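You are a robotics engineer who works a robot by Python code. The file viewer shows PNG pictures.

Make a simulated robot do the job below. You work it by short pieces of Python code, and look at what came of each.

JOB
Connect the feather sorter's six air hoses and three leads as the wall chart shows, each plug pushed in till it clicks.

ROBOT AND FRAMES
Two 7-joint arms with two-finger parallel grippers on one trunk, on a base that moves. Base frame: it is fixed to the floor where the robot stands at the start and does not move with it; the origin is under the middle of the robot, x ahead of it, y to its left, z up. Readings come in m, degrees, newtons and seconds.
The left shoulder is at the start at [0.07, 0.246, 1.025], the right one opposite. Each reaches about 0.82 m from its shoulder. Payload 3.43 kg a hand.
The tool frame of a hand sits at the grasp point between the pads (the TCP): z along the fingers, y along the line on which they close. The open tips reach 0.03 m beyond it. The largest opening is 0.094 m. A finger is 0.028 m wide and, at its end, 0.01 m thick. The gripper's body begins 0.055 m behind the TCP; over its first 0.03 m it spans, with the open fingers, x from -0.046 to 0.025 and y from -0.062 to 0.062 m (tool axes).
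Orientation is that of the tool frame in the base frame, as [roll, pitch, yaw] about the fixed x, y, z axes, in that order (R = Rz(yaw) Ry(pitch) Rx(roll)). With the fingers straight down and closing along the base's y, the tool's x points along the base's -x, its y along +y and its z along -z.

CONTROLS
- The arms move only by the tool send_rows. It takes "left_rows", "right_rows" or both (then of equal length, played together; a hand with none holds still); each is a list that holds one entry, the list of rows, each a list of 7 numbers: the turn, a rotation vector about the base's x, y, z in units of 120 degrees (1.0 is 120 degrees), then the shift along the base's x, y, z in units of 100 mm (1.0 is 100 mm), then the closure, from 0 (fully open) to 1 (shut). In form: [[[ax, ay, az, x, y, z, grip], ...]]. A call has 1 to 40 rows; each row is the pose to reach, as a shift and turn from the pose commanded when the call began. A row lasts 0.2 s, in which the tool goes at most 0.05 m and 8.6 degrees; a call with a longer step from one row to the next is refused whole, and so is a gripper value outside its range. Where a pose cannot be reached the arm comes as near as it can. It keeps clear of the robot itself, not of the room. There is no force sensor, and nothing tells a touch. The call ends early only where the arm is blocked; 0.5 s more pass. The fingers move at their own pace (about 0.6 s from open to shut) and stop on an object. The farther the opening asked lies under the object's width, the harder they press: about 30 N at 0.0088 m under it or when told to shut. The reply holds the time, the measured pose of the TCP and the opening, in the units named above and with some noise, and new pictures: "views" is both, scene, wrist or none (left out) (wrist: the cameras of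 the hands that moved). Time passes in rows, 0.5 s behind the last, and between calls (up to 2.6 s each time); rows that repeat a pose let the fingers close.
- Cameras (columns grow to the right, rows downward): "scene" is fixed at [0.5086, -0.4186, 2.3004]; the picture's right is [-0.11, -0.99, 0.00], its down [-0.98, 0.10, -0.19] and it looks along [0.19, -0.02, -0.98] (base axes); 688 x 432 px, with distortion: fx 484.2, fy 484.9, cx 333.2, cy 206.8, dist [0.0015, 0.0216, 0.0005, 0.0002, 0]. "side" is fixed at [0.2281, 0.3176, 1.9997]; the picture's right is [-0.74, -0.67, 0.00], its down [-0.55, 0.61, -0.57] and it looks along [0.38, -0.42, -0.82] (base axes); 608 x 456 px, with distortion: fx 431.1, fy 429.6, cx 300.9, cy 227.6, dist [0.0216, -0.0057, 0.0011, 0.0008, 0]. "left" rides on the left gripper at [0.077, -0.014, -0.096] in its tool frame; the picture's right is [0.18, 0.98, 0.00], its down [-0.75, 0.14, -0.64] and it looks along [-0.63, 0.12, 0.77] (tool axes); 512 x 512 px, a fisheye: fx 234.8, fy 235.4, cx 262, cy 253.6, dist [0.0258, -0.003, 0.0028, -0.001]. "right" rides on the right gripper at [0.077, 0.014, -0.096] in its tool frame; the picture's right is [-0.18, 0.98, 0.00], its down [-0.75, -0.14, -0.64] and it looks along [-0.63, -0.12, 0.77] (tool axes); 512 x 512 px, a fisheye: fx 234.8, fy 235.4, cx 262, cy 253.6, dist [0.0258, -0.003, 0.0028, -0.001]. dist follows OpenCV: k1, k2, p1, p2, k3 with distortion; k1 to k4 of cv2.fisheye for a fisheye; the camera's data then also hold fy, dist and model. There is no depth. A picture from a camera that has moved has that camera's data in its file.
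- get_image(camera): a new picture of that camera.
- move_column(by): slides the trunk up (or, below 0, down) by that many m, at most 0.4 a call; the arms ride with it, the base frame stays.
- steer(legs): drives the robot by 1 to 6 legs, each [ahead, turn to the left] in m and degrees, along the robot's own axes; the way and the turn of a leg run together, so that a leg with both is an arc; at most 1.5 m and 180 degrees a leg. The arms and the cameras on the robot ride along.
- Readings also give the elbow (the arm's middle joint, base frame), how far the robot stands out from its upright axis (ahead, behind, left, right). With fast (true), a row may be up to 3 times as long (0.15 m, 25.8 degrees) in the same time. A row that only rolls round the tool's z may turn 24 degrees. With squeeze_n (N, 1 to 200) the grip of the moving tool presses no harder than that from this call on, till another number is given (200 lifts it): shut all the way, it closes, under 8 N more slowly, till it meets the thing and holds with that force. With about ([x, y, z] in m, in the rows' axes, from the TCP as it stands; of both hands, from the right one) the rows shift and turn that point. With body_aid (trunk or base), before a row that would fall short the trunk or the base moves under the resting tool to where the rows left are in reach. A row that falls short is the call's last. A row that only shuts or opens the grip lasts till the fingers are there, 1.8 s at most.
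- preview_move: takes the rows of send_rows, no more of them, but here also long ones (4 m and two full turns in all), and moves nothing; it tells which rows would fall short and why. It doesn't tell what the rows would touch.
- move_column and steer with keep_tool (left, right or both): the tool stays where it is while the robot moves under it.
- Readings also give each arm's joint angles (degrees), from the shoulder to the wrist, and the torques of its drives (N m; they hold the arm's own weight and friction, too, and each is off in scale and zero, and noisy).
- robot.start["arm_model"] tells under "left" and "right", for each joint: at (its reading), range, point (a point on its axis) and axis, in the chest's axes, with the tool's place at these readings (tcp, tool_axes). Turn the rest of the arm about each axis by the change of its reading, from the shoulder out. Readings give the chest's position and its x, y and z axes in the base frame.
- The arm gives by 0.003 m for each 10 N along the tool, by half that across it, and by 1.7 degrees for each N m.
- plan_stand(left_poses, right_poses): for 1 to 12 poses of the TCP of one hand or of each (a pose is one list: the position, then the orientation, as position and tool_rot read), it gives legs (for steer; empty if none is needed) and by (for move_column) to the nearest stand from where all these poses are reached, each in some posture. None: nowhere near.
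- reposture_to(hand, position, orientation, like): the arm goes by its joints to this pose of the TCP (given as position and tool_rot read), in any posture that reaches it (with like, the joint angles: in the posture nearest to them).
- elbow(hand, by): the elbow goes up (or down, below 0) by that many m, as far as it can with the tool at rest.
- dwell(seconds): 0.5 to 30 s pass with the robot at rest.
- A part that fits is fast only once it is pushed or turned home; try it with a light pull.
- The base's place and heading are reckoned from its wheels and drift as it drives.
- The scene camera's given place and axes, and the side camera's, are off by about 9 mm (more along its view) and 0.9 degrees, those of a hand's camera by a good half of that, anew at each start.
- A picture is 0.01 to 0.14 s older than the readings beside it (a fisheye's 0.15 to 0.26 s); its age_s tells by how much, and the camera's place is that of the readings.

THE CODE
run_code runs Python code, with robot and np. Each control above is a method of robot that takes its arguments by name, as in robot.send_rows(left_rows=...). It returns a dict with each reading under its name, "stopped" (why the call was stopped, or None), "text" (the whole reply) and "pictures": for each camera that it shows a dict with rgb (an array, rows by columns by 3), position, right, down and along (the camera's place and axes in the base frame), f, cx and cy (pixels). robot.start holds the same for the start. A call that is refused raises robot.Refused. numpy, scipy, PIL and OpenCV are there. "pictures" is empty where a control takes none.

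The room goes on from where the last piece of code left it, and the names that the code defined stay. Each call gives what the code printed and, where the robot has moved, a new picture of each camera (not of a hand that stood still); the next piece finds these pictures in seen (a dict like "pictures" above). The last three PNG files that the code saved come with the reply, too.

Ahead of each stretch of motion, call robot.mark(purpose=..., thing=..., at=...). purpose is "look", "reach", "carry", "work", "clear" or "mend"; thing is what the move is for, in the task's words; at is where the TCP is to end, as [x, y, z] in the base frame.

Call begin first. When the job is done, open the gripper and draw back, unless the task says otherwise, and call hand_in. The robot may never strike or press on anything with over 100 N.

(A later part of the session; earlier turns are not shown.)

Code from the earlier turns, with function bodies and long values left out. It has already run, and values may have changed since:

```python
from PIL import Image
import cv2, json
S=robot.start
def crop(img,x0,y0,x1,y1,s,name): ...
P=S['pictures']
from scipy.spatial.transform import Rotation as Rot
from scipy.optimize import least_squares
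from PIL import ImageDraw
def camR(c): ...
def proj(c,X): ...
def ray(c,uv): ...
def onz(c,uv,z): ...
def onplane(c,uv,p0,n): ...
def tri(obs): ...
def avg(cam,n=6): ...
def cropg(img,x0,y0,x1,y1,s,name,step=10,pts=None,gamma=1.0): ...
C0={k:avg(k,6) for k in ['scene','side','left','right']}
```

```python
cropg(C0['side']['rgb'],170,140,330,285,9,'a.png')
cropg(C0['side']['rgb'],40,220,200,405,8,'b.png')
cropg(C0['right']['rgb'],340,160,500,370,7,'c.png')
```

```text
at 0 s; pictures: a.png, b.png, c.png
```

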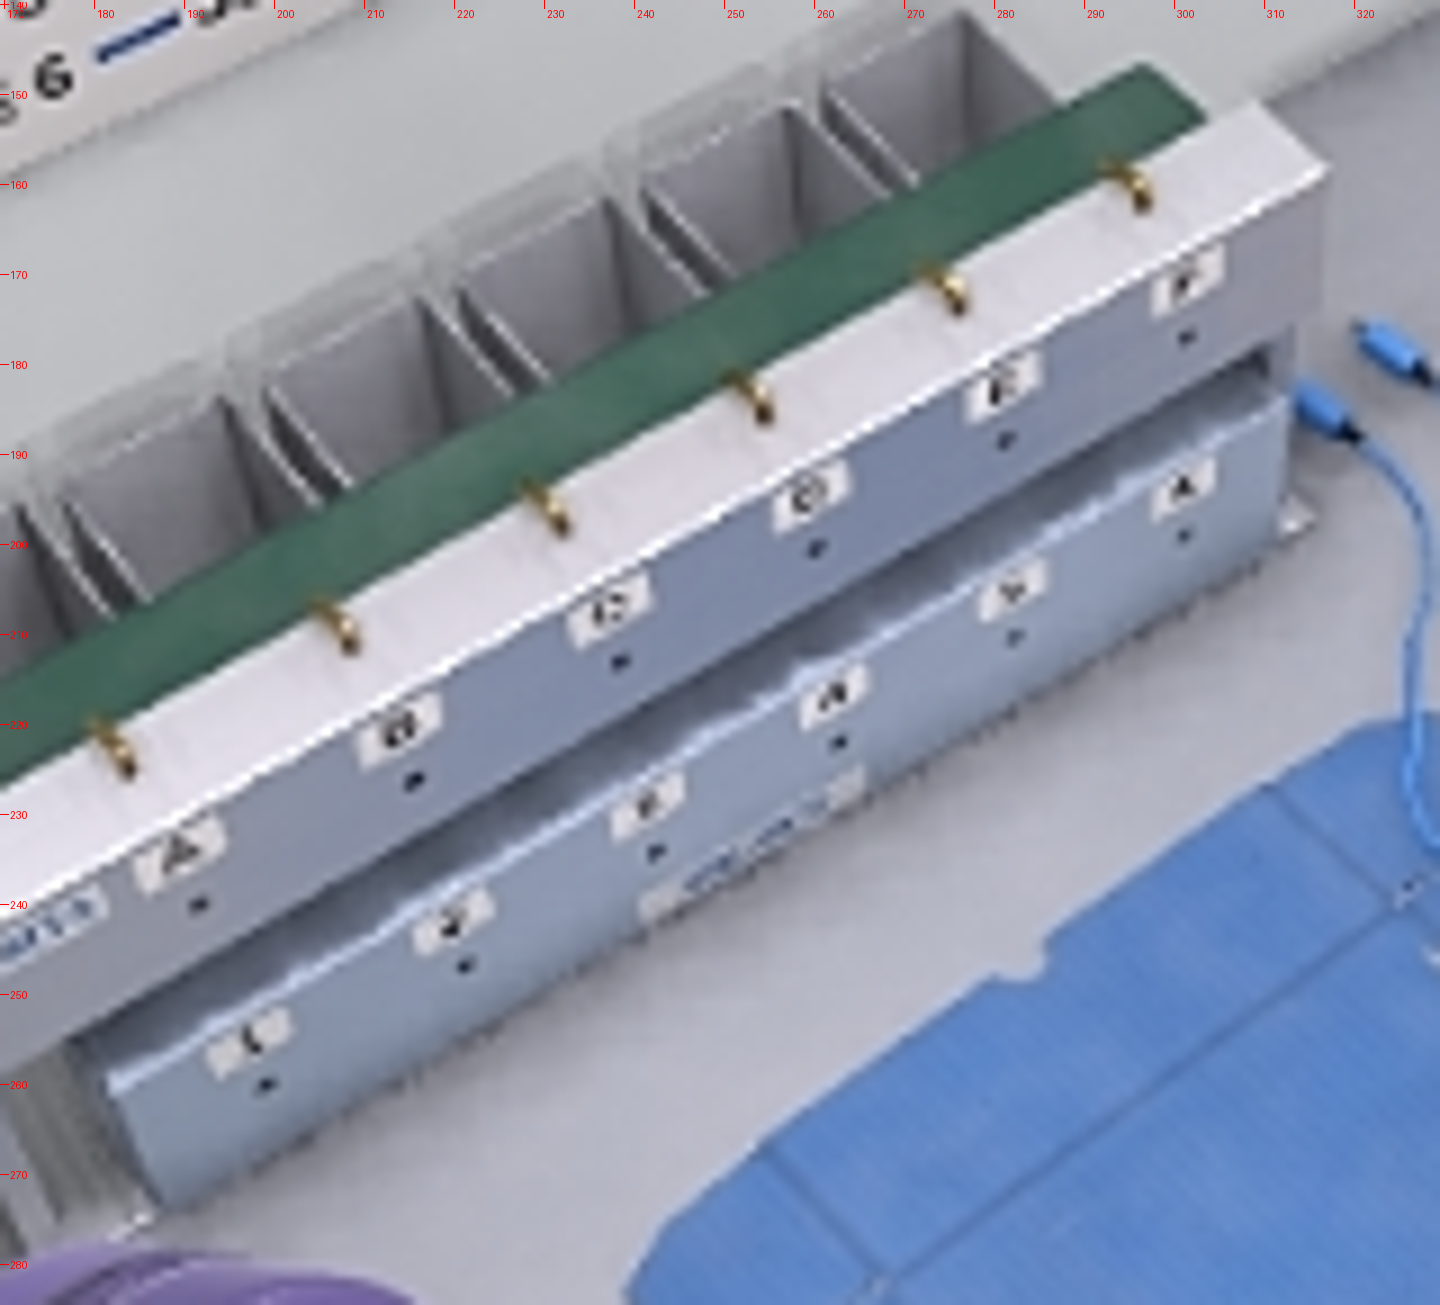

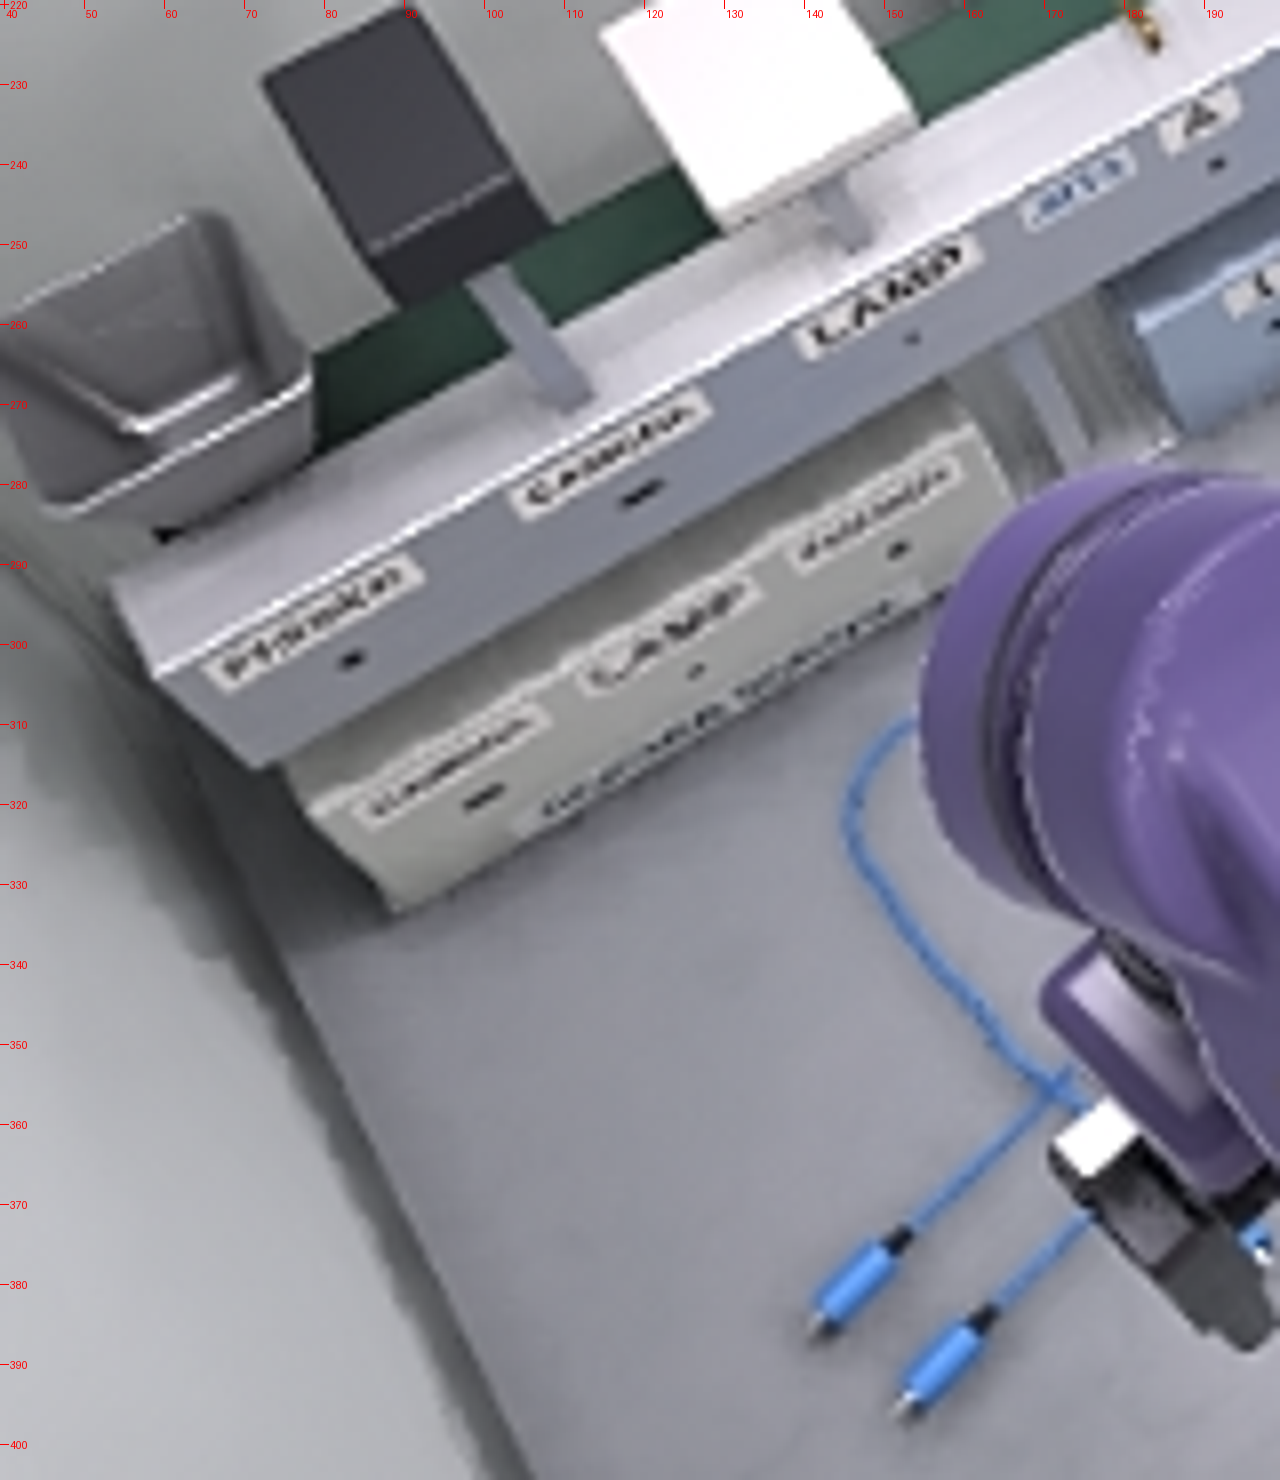

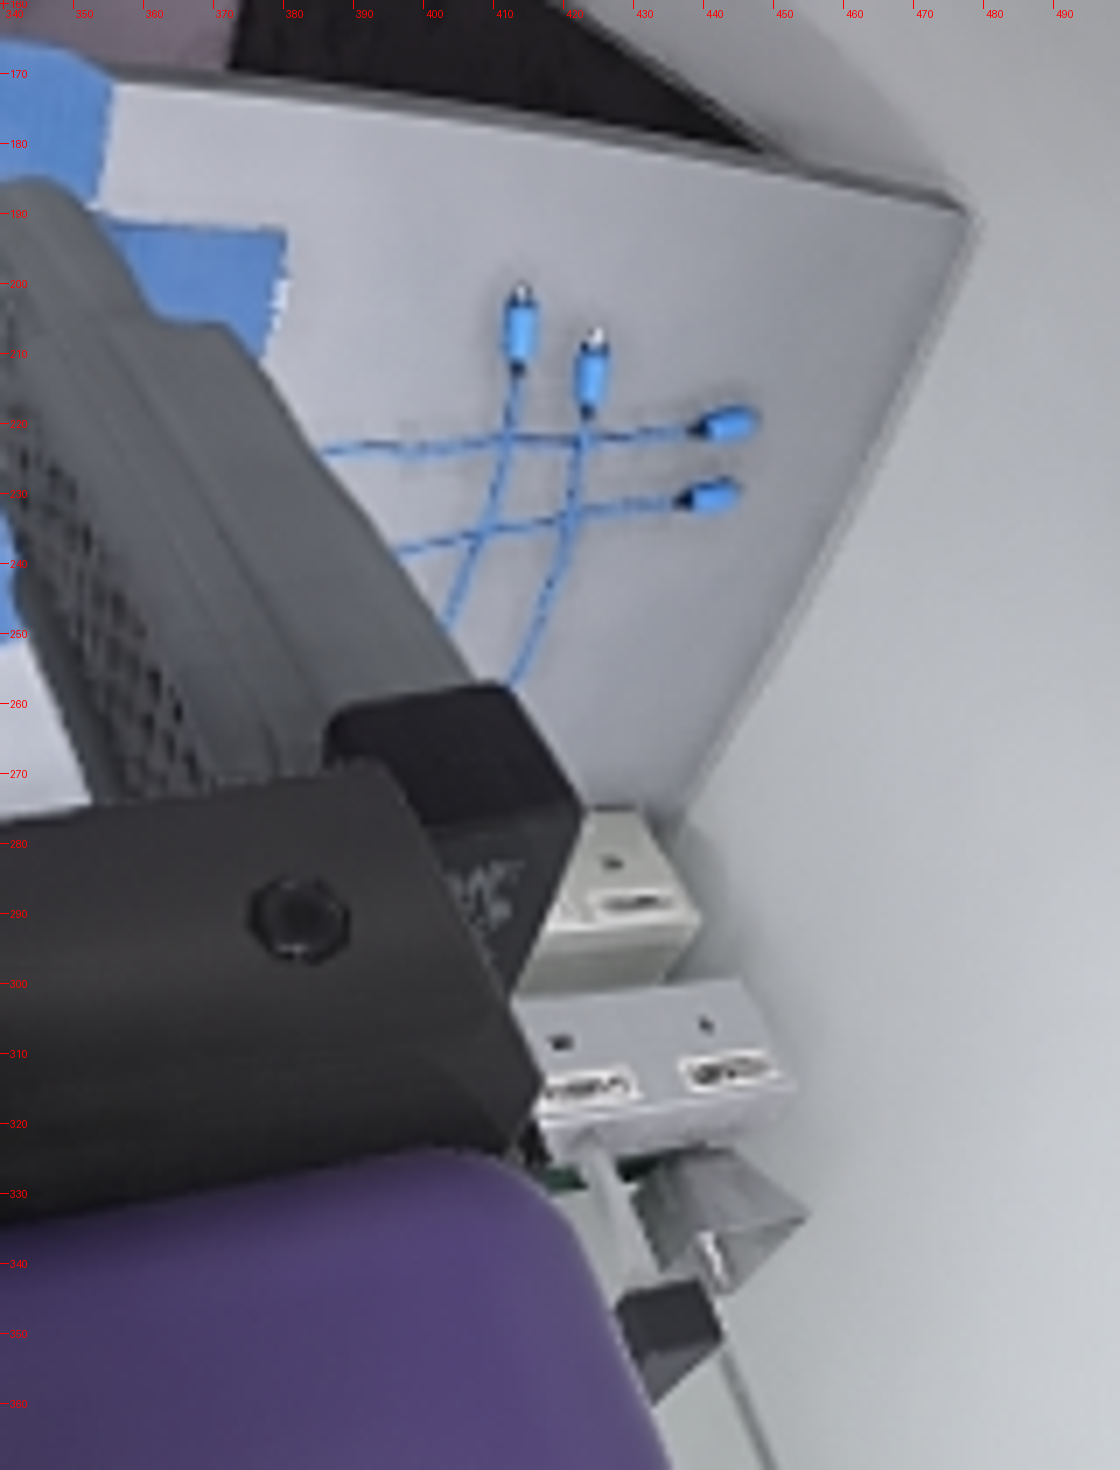

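```python
def cp(x0,y0,s): return lambda X,Y:(x0+X/s-.5,y0+Y/s-.5)
OB={}
def add(cam,f,**kw):
    for k,v in kw.items(): OB.setdefault(k,{})[cam]=f(*v)
add('scene',cp(390,135,7),H3a=(83,257),H3b=(153,196),Ra=(530,185),Rb=(543,277),H4a=(623,628),H4b=(698,574),H5a=(886,1130),H5b=(962,1199),Ka=(1003,541),Kb=(1109,520))
add('side',cp(300,85,7),H3a=(352,494),H3b=(355,436),Ra=(559,288),Rb=(620,325),H4a=(878,458),H4b=(883,401),H5a=(1327,585),H5b=(1410,586),Ka=(1015,274),Kb=(1053,225),Ya=(627,770),Yb=(693,820),H2b=(170,657))
add('scene',cp(200,100,7),H2a=(981,548),H2b=(1075,543),Ya=(1346,1001),Yb=(1351,1100),nzC=(127,410),nzD=(326,425),nzE=(524,440),nzF=(723,455),cornR=(882,529))
add('scene',cp(15,95,6),H0a=(381,874),H0b=(388,956),H1a=(573,1008),H1b=(663,1052),nzA=(877,354),nzB=(1048,367),cornL=(100,350))
add('side',cp(40,220,8),H0a=(853,1286),H0b=(940,1364),uFEEDER=(351,659),uCAMERA=(641,492),uLAMP=(912,339),lCAMERA=(484,796),lLAMP=(696,670),lFEEDER=(897,548),cornL=(154,677))
add('left',cp(0,120,5),H1a=(1280,341),H1b=(1201,277),H0a=(1425,494),H0b=(1435,429),H2b=(213,497),H3a=(96,489),H3b=(83,510),Ya=(56,229),
    F=(212,629),E=(306,664),D=(412,700),C=(528,739),V6=(312,521),V5=(403,549),V4=(502,580),V3=(609,612),lFEEDER=(1089,746),lLAMP=(1211,777),lCAMERA=(1327,807),cornR=(106,648),nzF=(179,711),nzE=(274,749),nzD=(379,790),nzC=(497,829))
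add('right',cp(0,160,6),H5a=(313,338),H5b=(264,306),H4a=(576,607),H4b=(556,638),Ka=(438,662),Kb=(401,673),Rb=(718,783),Yb=(866,441),Ya=(897,505),H2a=(1266,763),H2b=(1199,769),V6=(1429,768))
add('right',cp(340,160,7),H1b=(520,327),H1a=(592,374),H0b=(730,423),H0a=(714,496),lCAMERA=(611,862),uCAMERA=(561,1042),uFEEDER=(706,1024))
add('side',cp(170,140,9),A=(198,905),B=(414,780),C=(620,661),D=(816,547),E=(1005,440),F=(1186,336),V1=(265,1084),V2=(464,965),V3=(656,851),V4=(839,741),V5=(1015,636),V6=(1184,535),cornR=(1328,167),nzA=(127,768),nzB=(350,645),nzC=(561,528),nzD=(764,415),nzE=(957,307),nzF=(1141,204))
names=[k for k in OB if len(OB[k])>1]
X0={k:tri([(C0[c],uv) for c,uv in OB[k].items()])[0] for k in names}
cams=['scene','side','left','right']
def pert(c,p):
    c=dict(c); R=Rot.from_rotvec(p[3:6]).as_matrix()
    c['position']=c['position']+p[:3]
    for k in ['right','down','along']: c[k]=R@c[k]
    return c
plugs=[k for k in names if k[0]=='H' or k in('Ra','Rb','Ka','Kb','Ya','Yb')]
def res(p):
    r=[]; cs={c:pert(C0[c],p[6*i:6*i+6]) for i,c in enumerate(cams)}
    for i,c in enumerate(cams):
        s=1 if i<2 else .55
        r+=list(p[6*i:6*i+3]/(.006*s))+list(p[6*i+3:6*i+6]/(np.radians(.55)*s))
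    X=p[25:].reshape(-1,3)
    for k,x in zip(names,X):
        for c,uv in OB[k].items(): r+=list((proj(cs[c],x)[0]-uv)/.4)
        if k in plugs: r.append((x[2]-p[24])/.001)
    return np.array(r)
p0=np.r_[np.zeros(24),0.76,np.ravel([X0[k] for k in names])]
s=least_squares(res,p0,loss='soft_l1'); p=s.x
print('cost',s.cost,'zplug',p[24]); 
for i,c in enumerate(cams): print(c,np.round(p[6*i:6*i+3]*1000,1),np.round(np.degrees(p[6*i+3:6*i+6]),2))
CC={c:pert(C0[c],p[6*i:6*i+6]) for i,c in enumerate(cams)}
XW=dict(zip(names,p[25:].reshape(-1,3)))
for k in names: print(k,np.round(XW[k],4),[np.round(proj(CC[c],XW[k])[0]-uv,1).tolist() for c,uv in OB[k].items()])
```

```text
cost 15.965995578037052 zplug 0.7756088817151633
scene [-6.  -3.9  2.5] [-0.21  0.4   0.19]
side [ 6.1  0.1 -7.2] [-0.13  0.37 -0.09]
left [-1.1  1.3 -1.1] [ 0.77  0.04 -0.18]
right [ 1.1 -0.2  2. ] [-0.41 -0.15  0.29]
H3a [ 0.8819 -0.6916  0.7757] [[0.0, 0.0], [0.0, -0.0], [0.1, -0.0]]
H3b [ 0.9078 -0.7278  0.7756] [[0.0, 0.0], [0.2, 0.1], [0.0, 0.3]]
Ra [ 0.8956 -0.9037  0.7756] [[-0.1, -0.1], [0.2, 0.1]]
Rb [ 0.8509 -0.903   0.7756] [[-0.0, -0.0], [0.3, -0.0], [0.2, 0.1]]
H4a [ 0.6832 -0.9137  0.7753] [[-0.1, 0.3], [0.1, -0.4], [0.2, 0.2]]
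H4b [ 0.7048 -0.9522  0.7755] [[0.1, 0.1], [0.1, -0.0], [0.2, 0.2]]
H5a [ 0.4506 -0.994   0.7755] [[-0.1, -0.1], [0.1, -0.1], [-0.2, -0.1]]
H5b [ 0.4177 -1.0224  0.7757] [[-0.0, -0.2], [-0.2, -0.0], [-0.3, -0.3]]
Ka [ 0.7062 -1.0934  0.7756] [[-0.0, 0.0], [-0.1, -0.0], [-0.1, -0.0]]
Kb [ 0.7108 -1.1439  0.7758] [[0.2, -0.0], [0.0, 0.3], [0.3, 0.1]]
Ya [ 0.6543 -0.6316  0.7755] [[-0.3, 0.2], [0.1, -0.0], [-0.2, -0.3], [-0.0, 0.2]]
Yb [ 0.6099 -0.6283  0.7758] [[-0.1, 0.0], [0.1, -0.1], [0.0, -0.1]]
H2b [ 0.8784 -0.5329  0.7757] [[0.2, -0.0], [0.0, 0.0], [0.1, 0.4], [0.0, -0.2]]
H2a [ 0.8805 -0.4892  0.7756] [[0.0, 0.0], [0.0, 0.0]]
nzC [ 0.921  -0.1434  0.9829] [[0.0, 0.1], [0.1, -0.0], [0.0, -0.2]]
nzD [ 0.9064 -0.2227  0.984 ] [[-0.1, 0.1], [0.1, -0.2], [-0.0, -0.3]]
nzE [ 0.8922 -0.3017  0.9832] [[0.0, 0.1], [0.0, -0.1], [-0.1, -0.1]]
nzF [ 0.878  -0.3808  0.9829] [[-0.0, 0.0], [0.1, -0.0], [0.0, -0.1]]
cornR [ 0.8434 -0.4416  0.977 ] [[-0.0, -0.3], [-0.4, -0.1], [-0.1, 0.3]]
H0a [0.7632 0.3536 0.7756] [[-0.0, 0.1], [0.0, -0.1], [0.1, 0.2], [-0.1, -0.2]]
H0b [0.7201 0.3496 0.7758] [[0.1, -0.1], [0.0, -0.0], [0.3, -0.0], [-0.1, -0.0]]
H1a [0.6833 0.2553 0.7756] [[-0.1, -0.2], [-0.1, -0.1], [0.1, -0.1]]
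H1b [0.6547 0.2092 0.7754] [[-0.0, 0.1], [-0.1, 0.2], [0.1, -0.1]]
nzA [0.9508 0.0158 0.9823] [[0.1, 0.1], [-0.2, -0.1]]
nzB [ 0.9362 -0.0639  0.9821] [[0.1, 0.2], [-0.2, -0.1]]
cornL [0.993  0.3811 0.976 ] [[-0.2, -0.3], [0.3, 0.1]]
uFEEDER [0.9828 0.3377 0.9344] [[0.0, 0.1], [-0.1, 0.2]]
uCAMERA [0.965  0.2381 0.9344] [[0.0, 0.1], [-0.1, 0.1]]
lCAMERA [0.9847 0.3375 0.8157] [[-0.0, 0.1], [-0.0, -0.0], [-0.0, 0.1]]
lLAMP [0.9702 0.2582 0.8155] [[-0.0, 0.1], [-0.1, 0.0]]
lFEEDER [0.9572 0.1783 0.8144] [[0.0, -0.0], [0.0, -0.0]]
F [ 0.8525 -0.3763  0.9354] [[-0.0, -0.1], [-0.1, -0.0]]
E [ 0.8659 -0.2963  0.9368] [[-0.0, -0.0], [-0.0, -0.0]]
D [ 0.882  -0.2186  0.9347] [[0.0, 0.0], [0.0, 0.0]]
C [ 0.8953 -0.1384  0.9359] [[-0.0, -0.0], [-0.1, 0.0]]
V6 [ 0.8521 -0.376   0.82  ] [[-0.0, -0.1], [-0.1, 0.1], [-0.1, 0.1]]
V5 [ 0.8673 -0.298   0.8184] [[0.0, 0.0], [0.0, 0.0]]
V4 [ 0.8814 -0.2183  0.8191] [[0.0, 0.0], [0.0, 0.0]]
V3 [ 0.8953 -0.1387  0.8195] [[0.0, 0.0], [0.0, -0.0]]
at 0 s; pictures: none, as the robot has not moved
```

```python
socks=['F','E','D','C','V6','V5','V4','V3','uFEEDER','uCAMERA','lCAMERA','lLAMP','lFEEDER']
Q=np.array([XW[k] for k in socks]); a,b=np.polyfit(Q[:,1],Q[:,0],1); YAW=-np.arctan(a); print(np.degrees(YAW))
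RB=Rot.from_euler('z',YAW).as_matrix()   # bench -> world
def W(p): return np.array(p,float)@RB.T
def B(p): return np.array(p,float)@RB
for k in names: print(k,np.round(B(XW[k]),4))
UP=np.mean(B(Q)[:,0]); print('panel u',UP)
for k in ['A','B','V1','V2','uLAMP']:
    XW[k]=onplane(CC['side'],OB[k]['side'],W([UP,0,0]),RB[:,0])[0]; print(k,np.round(B(XW[k]),4))
ZT=0.769
def topmap(c,u0,u1,v0,v1,z,s=1000,name='a.png',step=0.1):
    H=int((u1-u0)*s); Wd=int((v1-v0)*s)
    uu,vv=np.meshgrid(u1-np.arange(H)/s,v1-np.arange(Wd)/s,indexing='ij')
    P=W(np.stack([uu.ravel(),vv.ravel(),np.full(uu.size,z)],1)); q=proj(c,P).astype(np.float32)
    im=cv2.remap(c['rgb'],q[:,0].reshape(H,Wd),q[:,1].reshape(H,Wd),cv2.INTER_CUBIC)
    im=Image.fromarray(im); d=ImageDraw.Draw(im,'RGBA')
    for u in np.arange(np.ceil(u0/step),u1/step)*step:
        d.line([0,(u1-u)*s,Wd,(u1-u)*s],fill=(255,0,0,50)); d.text((2,(u1-u)*s),'%.2f'%u,fill=(255,0,0))
    for v in np.arange(np.ceil(v0/step),v1/step)*step:
        d.line([(v1-v)*s,0,(v1-v)*s,H],fill=(255,0,0,50)); d.text(((v1-v)*s+2,2),'%.2f'%v,fill=(255,0,0))
    if name: im.save(name)
    return im
topmap(CC['scene'],0.15,1.2,-1.45,0.7,ZT,900,'a.png')
topmap(CC['side'],0.0,1.2,-1.45,0.7,ZT,800,'b.png')
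cropg(C0['side']['rgb'],300,150,608,456,4,'c.png',20)
```

```text
-10.492532976907185
H3a [ 0.9931 -0.5194  0.7757]
H3b [ 1.0251 -0.5503  0.7756]
Ra [ 1.0452 -0.7255  0.7756]
Rb [ 1.0011 -0.7329  0.7756]
H4a [ 0.8381 -0.774   0.7753]
H4b [ 0.8664 -0.8079  0.7755]
H5a [ 0.624  -0.8953  0.7755]
H5b [ 0.5969 -0.9293  0.7757]
Ka [ 0.8935 -0.9465  0.7756]
Kb [ 0.9072 -0.9953  0.7758]
Ya [ 0.7584 -0.5019  0.7755]
Yb [ 0.7141 -0.5067  0.7758]
H2b [ 0.9607 -0.364   0.7757]
H2a [ 0.9549 -0.3207  0.7756]
nzC [0.9317 0.0268 0.9829]
nzD [ 0.9318 -0.0539  0.984 ]
nzE [ 0.9322 -0.1341  0.9832]
nzF [ 0.9327 -0.2145  0.9829]
cornR [ 0.9098 -0.2806  0.977 ]
H0a [0.6861 0.4867 0.7756]
H0b [0.6444 0.4749 0.7758]
H1a [0.6253 0.3754 0.7756]
H1b [0.6057 0.3249 0.7754]
nzA [0.932  0.1886 0.9823]
nzB [0.9322 0.1077 0.9821]
cornL [0.907  0.5556 0.976 ]
uFEEDER [0.9049 0.5111 0.9344]
uCAMERA [0.9055 0.4098 0.9344]
lCAMERA [0.9068 0.5112 0.8157]
lLAMP [0.9069 0.4305 0.8155]
lFEEDER [0.9087 0.3496 0.8144]
F [ 0.9068 -0.2148  0.9354]
E [ 0.9054 -0.1337  0.9368]
D [ 0.907  -0.0544  0.9347]
C [0.9056 0.0269 0.9359]
V6 [ 0.9063 -0.2145  0.82  ]
V5 [ 0.9071 -0.135   0.8184]
V4 [ 0.9064 -0.0541  0.8191]
V3 [0.9056 0.0267 0.8195]
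panel u 0.9063915327554165
A [0.9064 0.1883 0.9331]
B [0.9064 0.1072 0.9339]
V1 [0.9064 0.1882 0.8179]
V2 [0.9064 0.1076 0.8184]
uLAMP [0.9064 0.3093 0.9326]
at 0 s; pictures: a.png, b.png, c.png
```

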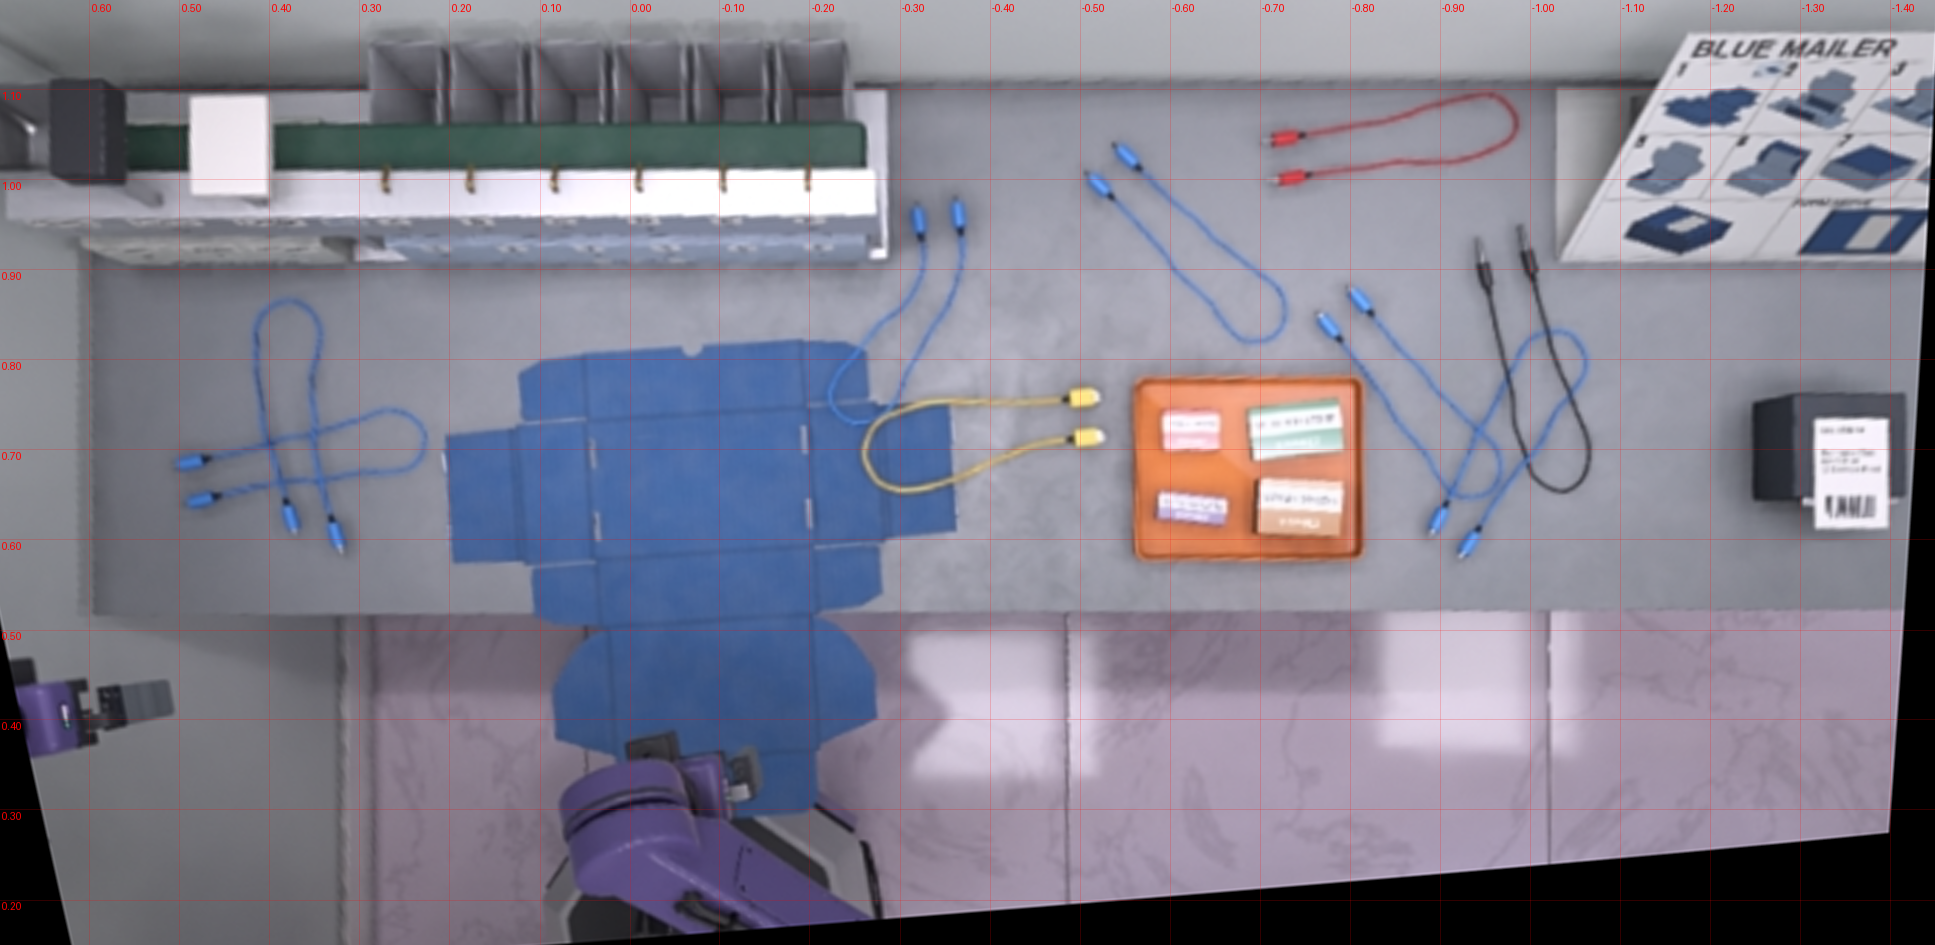

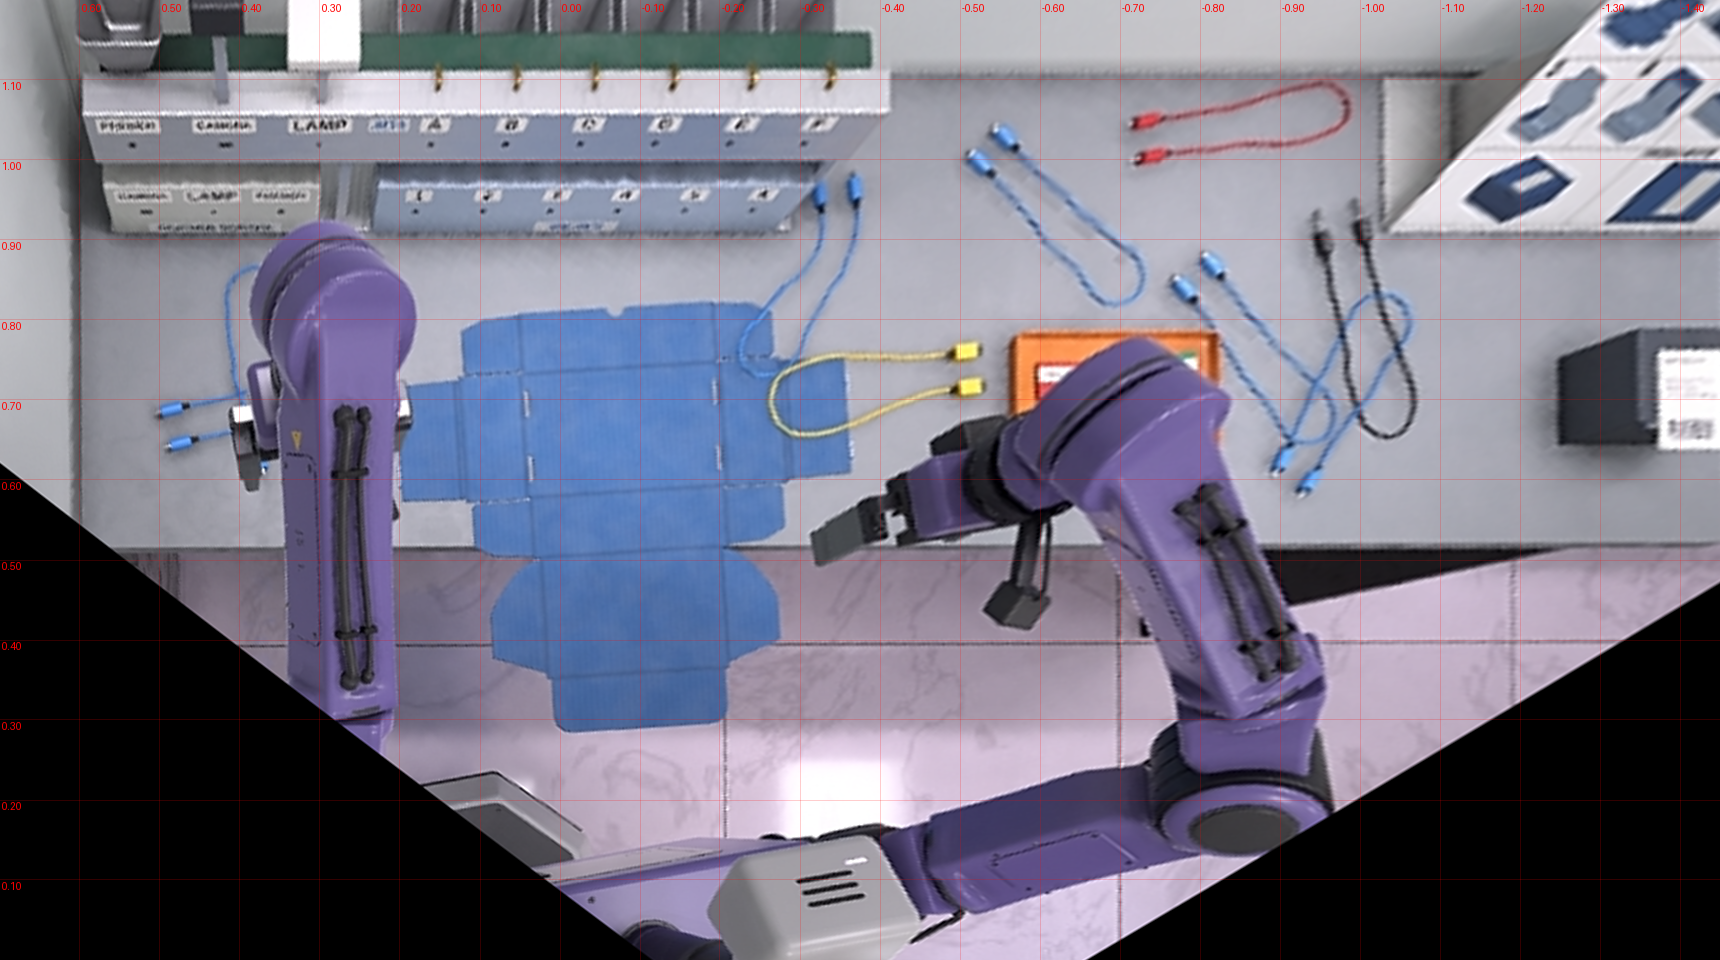

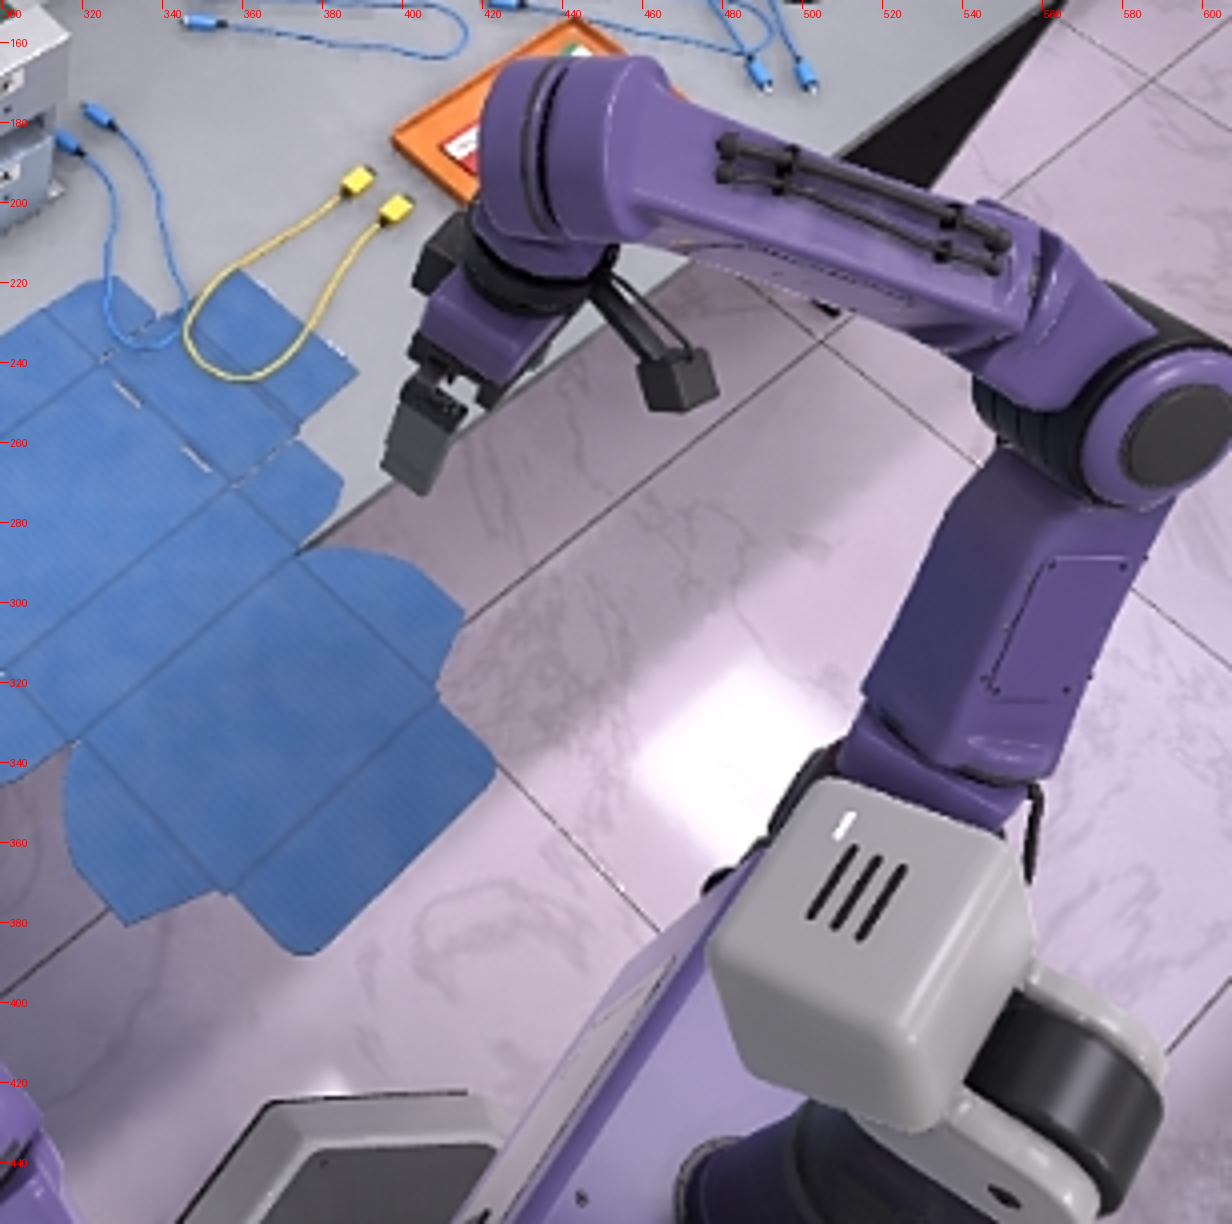

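```python
AM=S['arm_model']
def rotm(a,t):
    K=np.array([[0,-a[2],a[1]],[a[2],0,-a[0]],[-a[1],a[0],0]]); return np.eye(3)+np.sin(t)*K+(1-np.cos(t))*K@K
MD={}
for h in AM:
    m=AM[h]; ax=np.array(m['axis']); ax/=np.linalg.norm(ax,axis=1)[:,None]
    T=np.array(m['tool_axes']); u_,s_,vt=np.linalg.svd(T); T=u_@vt
    MD[h]=dict(q0=np.radians(m['at']),lim=np.radians(m['range']),pt=np.array(m['point']),ax=ax,tcp=np.array(m['tcp']),R=T.T)
def fk(h,q):
    m=MD[h]; R=np.eye(3); t=np.zeros(3); pts=[];axs=[]
    for i in range(7):
        pts.append(R@m['pt'][i]+t); axs.append(R@m['ax'][i])
        Ri=rotm(m['ax'][i],q[i]-m['q0'][i]); t=t+R@(m['pt'][i]-Ri@m['pt'][i]); R=R@Ri
    return R@m['tcp']+t,R@m['R'],np.array(pts),np.array(axs)
def jac(h,q):
    p,R,pts,axs=fk(h,q); return p,R,pts,np.vstack([np.cross(axs,p-pts).T,axs.T])
def ik(h,p,R,q,it=60,marg=3):
    lim=MD[h]['lim']+np.radians([marg,-marg]); q=np.clip(np.array(q,float),lim[:,0],lim[:,1])
    for i in range(it):
        pp,RR,pts,J=jac(h,q); e=np.r_[p-pp,0.25*Rot.from_matrix(R@RR.T).as_rotvec()]; J[3:]*=0.25
        if np.linalg.norm(e)<2e-4: return q,True
        w=np.ones(7)
        for k in range(3):
            Jw=J*w; dq=Jw.T@np.linalg.solve(Jw@Jw.T+2e-4*np.eye(6),e)
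            bad=((q<=lim[:,0]+1e-6)&(dq<0))|((q>=lim[:,1]-1e-6)&(dq>0))
            if not bad.any(): break
            w[bad]=0
        n=np.abs(dq).max(); q=np.clip(q+dq*min(1,0.35/max(n,1e-9)),lim[:,0],lim[:,1])
    return q,False
for h in MD:
    q=MD[h]['q0']; p,R,pts,axs=fk(h,q)
    print(h,np.round(np.linalg.norm(np.diff(np.vstack([pts,p]),axis=0),axis=1),3))
    for qq in ([0,0,0,2,0,0,0],[90,0,0,2,0,0,0],[0,0,0,90,0,0,0],[0,90,0,2,0,0,0]):
        p,R,pts,axs=fk(h,np.radians(qq)); print(qq,np.round(pts[3],3),np.round(pts[5],3),np.round(p,3),np.round(R[:,2],2),np.round(R[:,0],2))
cropg(C0['right']['rgb'],200,0,400,100,7,'a.png',gamma=.7)
cropg(C0['left']['rgb'],130,0,380,200,5,'b.png',gamma=.7)
cropg(C0['scene']['rgb'],150,330,350,432,7,'c.png',gamma=.7)
```

```text
left [0.069 0.087 0.205 0.111 0.227 0.055 0.135]
[0, 0, 0, 2, 0, 0, 0] [ 0.04   0.246 -0.289] [ 0.058  0.246 -0.625] [ 0.052  0.246 -0.815] [-0.03 -0.   -1.  ] [-1.   -0.    0.03]
[90, 0, 0, 2, 0, 0, 0] [ 0.359  0.246 -0.03 ] [ 0.695  0.246 -0.012] [ 0.885  0.246 -0.018] [ 1.   -0.   -0.03] [-0.03 -0.   -1.  ]
[0, 0, 0, 90, 0, 0, 0] [ 0.04   0.246 -0.289] [-0.294  0.246 -0.319] [-0.484  0.246 -0.319] [-1. -0. -0.] [-0. -0.  1.]
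[0, 90, 0, 2, 0, 0, 0] [0.04  0.536 0.   ] [0.058 0.871 0.   ] [0.052 1.061 0.   ] [-0.03  1.   -0.  ] [-1.   -0.03 -0.  ]
right [0.069 0.087 0.205 0.111 0.227 0.055 0.135]
[0, 0, 0, 2, 0, 0, 0] [ 0.04  -0.246 -0.289] [ 0.058 -0.246 -0.625] [ 0.052 -0.246 -0.815] [-0.03 -0.   -1.  ] [-1.    0.    0.03]
[90, 0, 0, 2, 0, 0, 0] [ 0.359 -0.246 -0.03 ] [ 0.695 -0.246 -0.012] [ 0.885 -0.246 -0.018] [ 1.   -0.   -0.03] [-0.03  0.   -1.  ]
[0, 0, 0, 90, 0, 0, 0] [ 0.04  -0.246 -0.289] [-0.294 -0.246 -0.319] [-0.484 -0.246 -0.319] [-1. -0. -0.] [-0. -0.  1.]
[0, 90, 0, 2, 0, 0, 0] [ 0.04  -0.536  0.   ] [ 0.058 -0.871  0.   ] [ 0.052 -1.061  0.   ] [-0.03 -1.    0.  ] [-1.    0.03 -0.  ]
at 0 s; pictures: a.png, b.png, c.png
```

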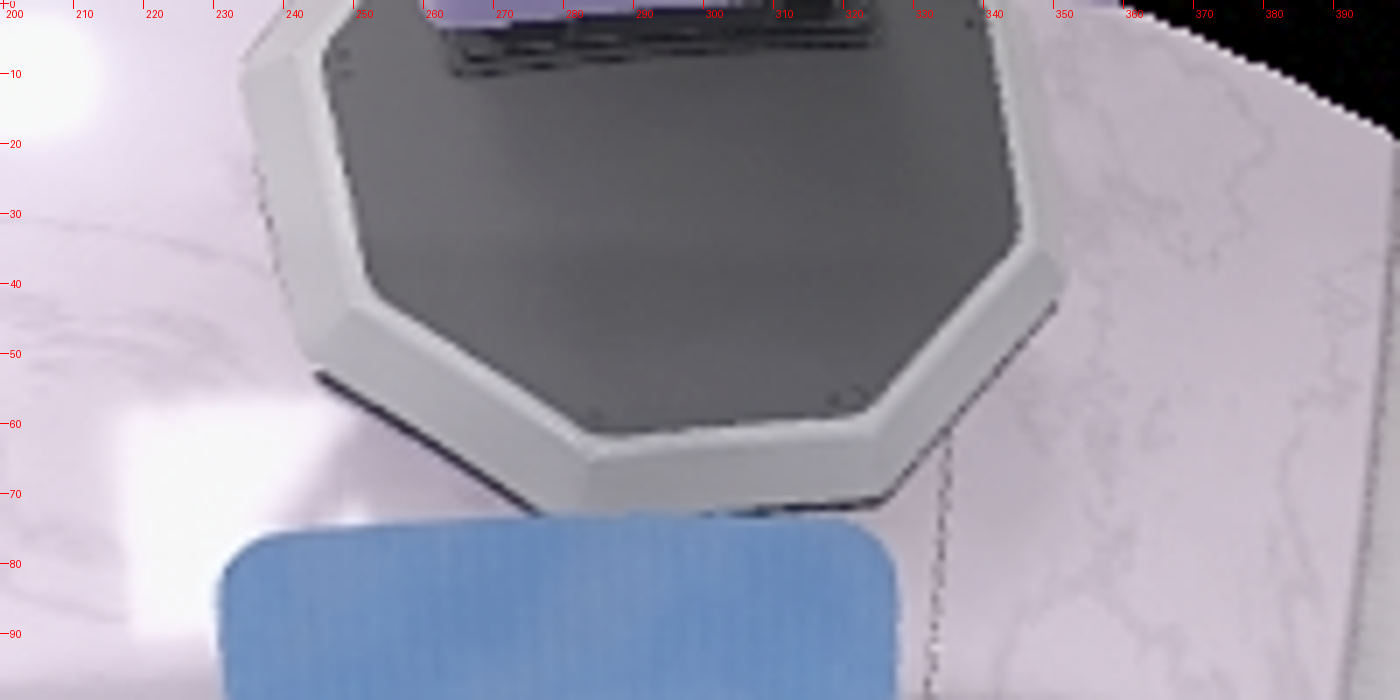

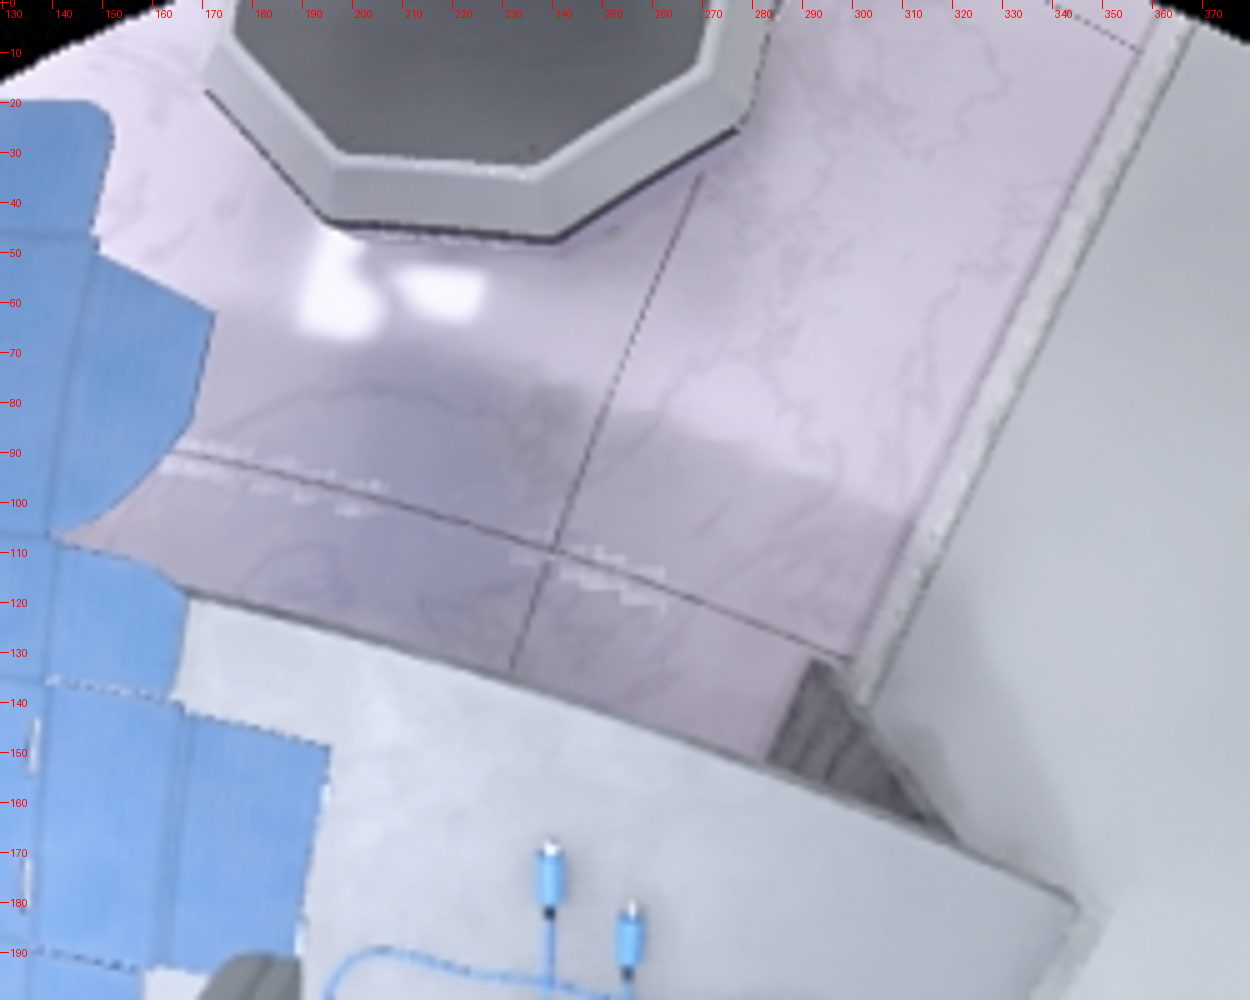

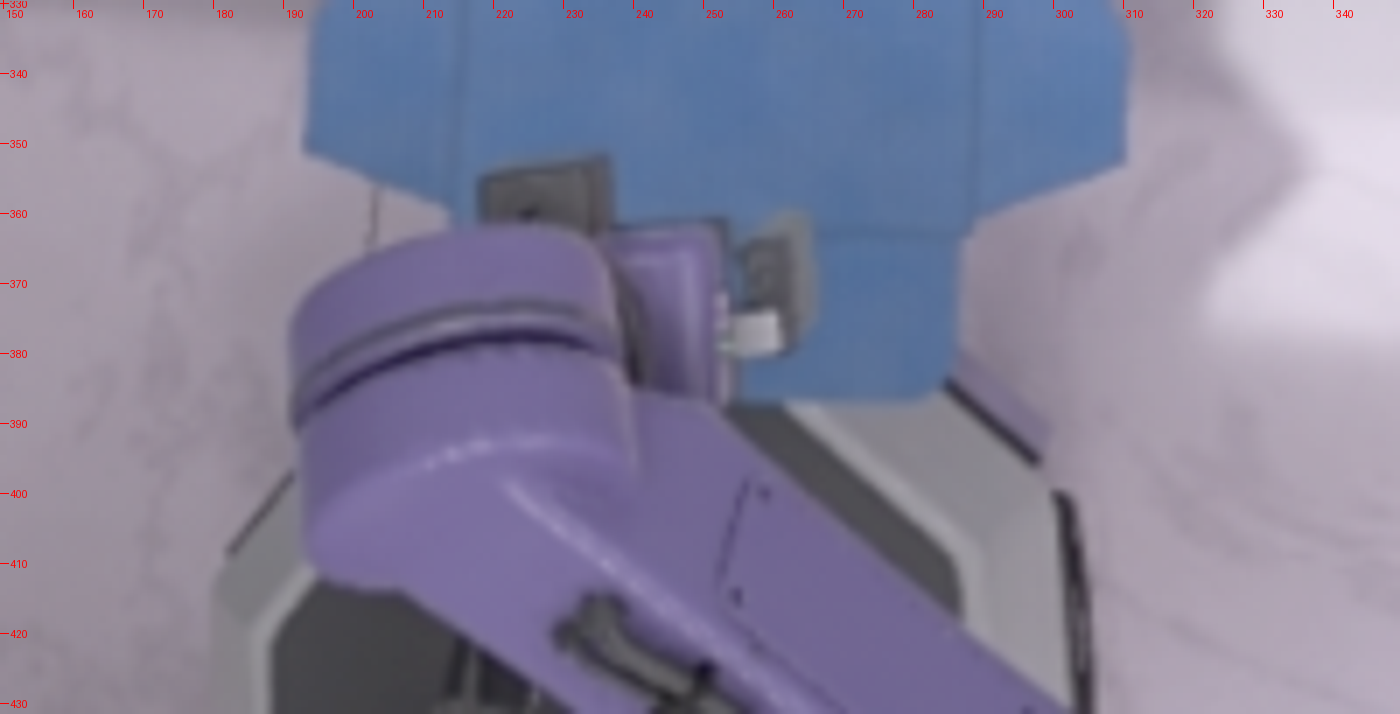

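```python
def Rt(rpy): return Rot.from_euler('xyz',rpy,degrees=True).as_matrix()
def planeview(c,o,ea,eb,a0,a1,b0,b1,s,name=None,step=0.01,gamma=1.0,grid=True):
    # picture of the plane o+a*ea+b*eb ; a to the right, b up
    Wd=int(round((a1-a0)*s));H=int(round((b1-b0)*s))
    aa,bb=np.meshgrid(a0+np.arange(Wd)/s,b1-np.arange(H)/s)
    P=np.array(o)+aa.reshape(-1,1)*np.array(ea)+bb.reshape(-1,1)*np.array(eb)
    q=proj(c,P).astype(np.float32)
    im=cv2.remap(c['rgb'],q[:,0].reshape(H,Wd),q[:,1].reshape(H,Wd),cv2.INTER_CUBIC)
    if gamma!=1: im=(255*(im/255.)**gamma).astype(np.uint8)
    im=Image.fromarray(im); d=ImageDraw.Draw(im,'RGBA')
    for a in np.arange(np.ceil(a0/step),a1/step)*step:
        d.line([(a-a0)*s,0,(a-a0)*s,H if grid else 8],fill=(255,0,0,70 if grid else 255)); d.text(((a-a0)*s+2,2),'%d'%round(a*1000),fill=(255,0,0))
    for b in np.arange(np.ceil(b0/step),b1/step)*step:
        d.line([0,(b1-b)*s,Wd if grid else 8,(b1-b)*s],fill=(255,0,0,70 if grid else 255)); d.text((2,(b1-b)*s),'%d'%round(b*1000),fill=(255,0,0))
    if name: im.save(name)
    return im
def hcat(ims,name):
    H=max(i.height for i in ims); o=Image.new('RGB',(sum(i.width for i in ims),H)); x=0
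    for i in ims: o.paste(i,(x,0)); x+=i.width
    o.save(name)
ims=[]
for h in ['right','left']:
    p=np.array(S[h+'_position']); R=Rt(S[h+'_tool_rot'])
    print(h,(C0[h]['position']-p)@R, camR(C0[h])@R)
    for sy in(-1,1):
        ims.append(planeview(C0[h],p+R[:,1]*sy*0.047,R[:,0],-R[:,2],-0.03,0.03,-0.045,0.05,7000,gamma=.6))
hcat(ims,'a.png')
p=np.array(S['right_position']); R=Rt(S['right_tool_rot'])
a=planeview(CC['side'],p+R[:,1]*0.057,R[:,0],-R[:,2],-0.08,0.13,-0.05,0.2,4000,gamma=.7)
b=planeview(CC['side'],p+R[:,1]*0.014,R[:,0],-R[:,2],-0.08,0.13,-0.05,0.2,4000,gamma=.7)
hcat([a,b],'b.png')
p=np.array(S['left_position']); R=Rt(S['left_tool_rot'])
a=planeview(CC['scene'],p-R[:,1]*0.057,R[:,0],-R[:,2],-0.06,0.06,-0.05,0.1,6000,'c.png',gamma=.7)
```

```text
right [ 0.0763  0.0167 -0.0959] [[-0.18345932  0.98302485 -0.0021946 ]
 [-0.753428   -0.14204354 -0.64200458]
 [-0.63141819 -0.11612825  0.76669766]]
left [ 0.0754 -0.0135 -0.0959] [[ 1.83878481e-01  9.82948983e-01 -3.90847269e-05]
 [-7.53588405e-01  1.40946884e-01 -6.42058013e-01]
 [-6.31104762e-01  1.18090106e-01  7.66656055e-01]]
at 0 s; pictures: a.png, b.png, c.png
```

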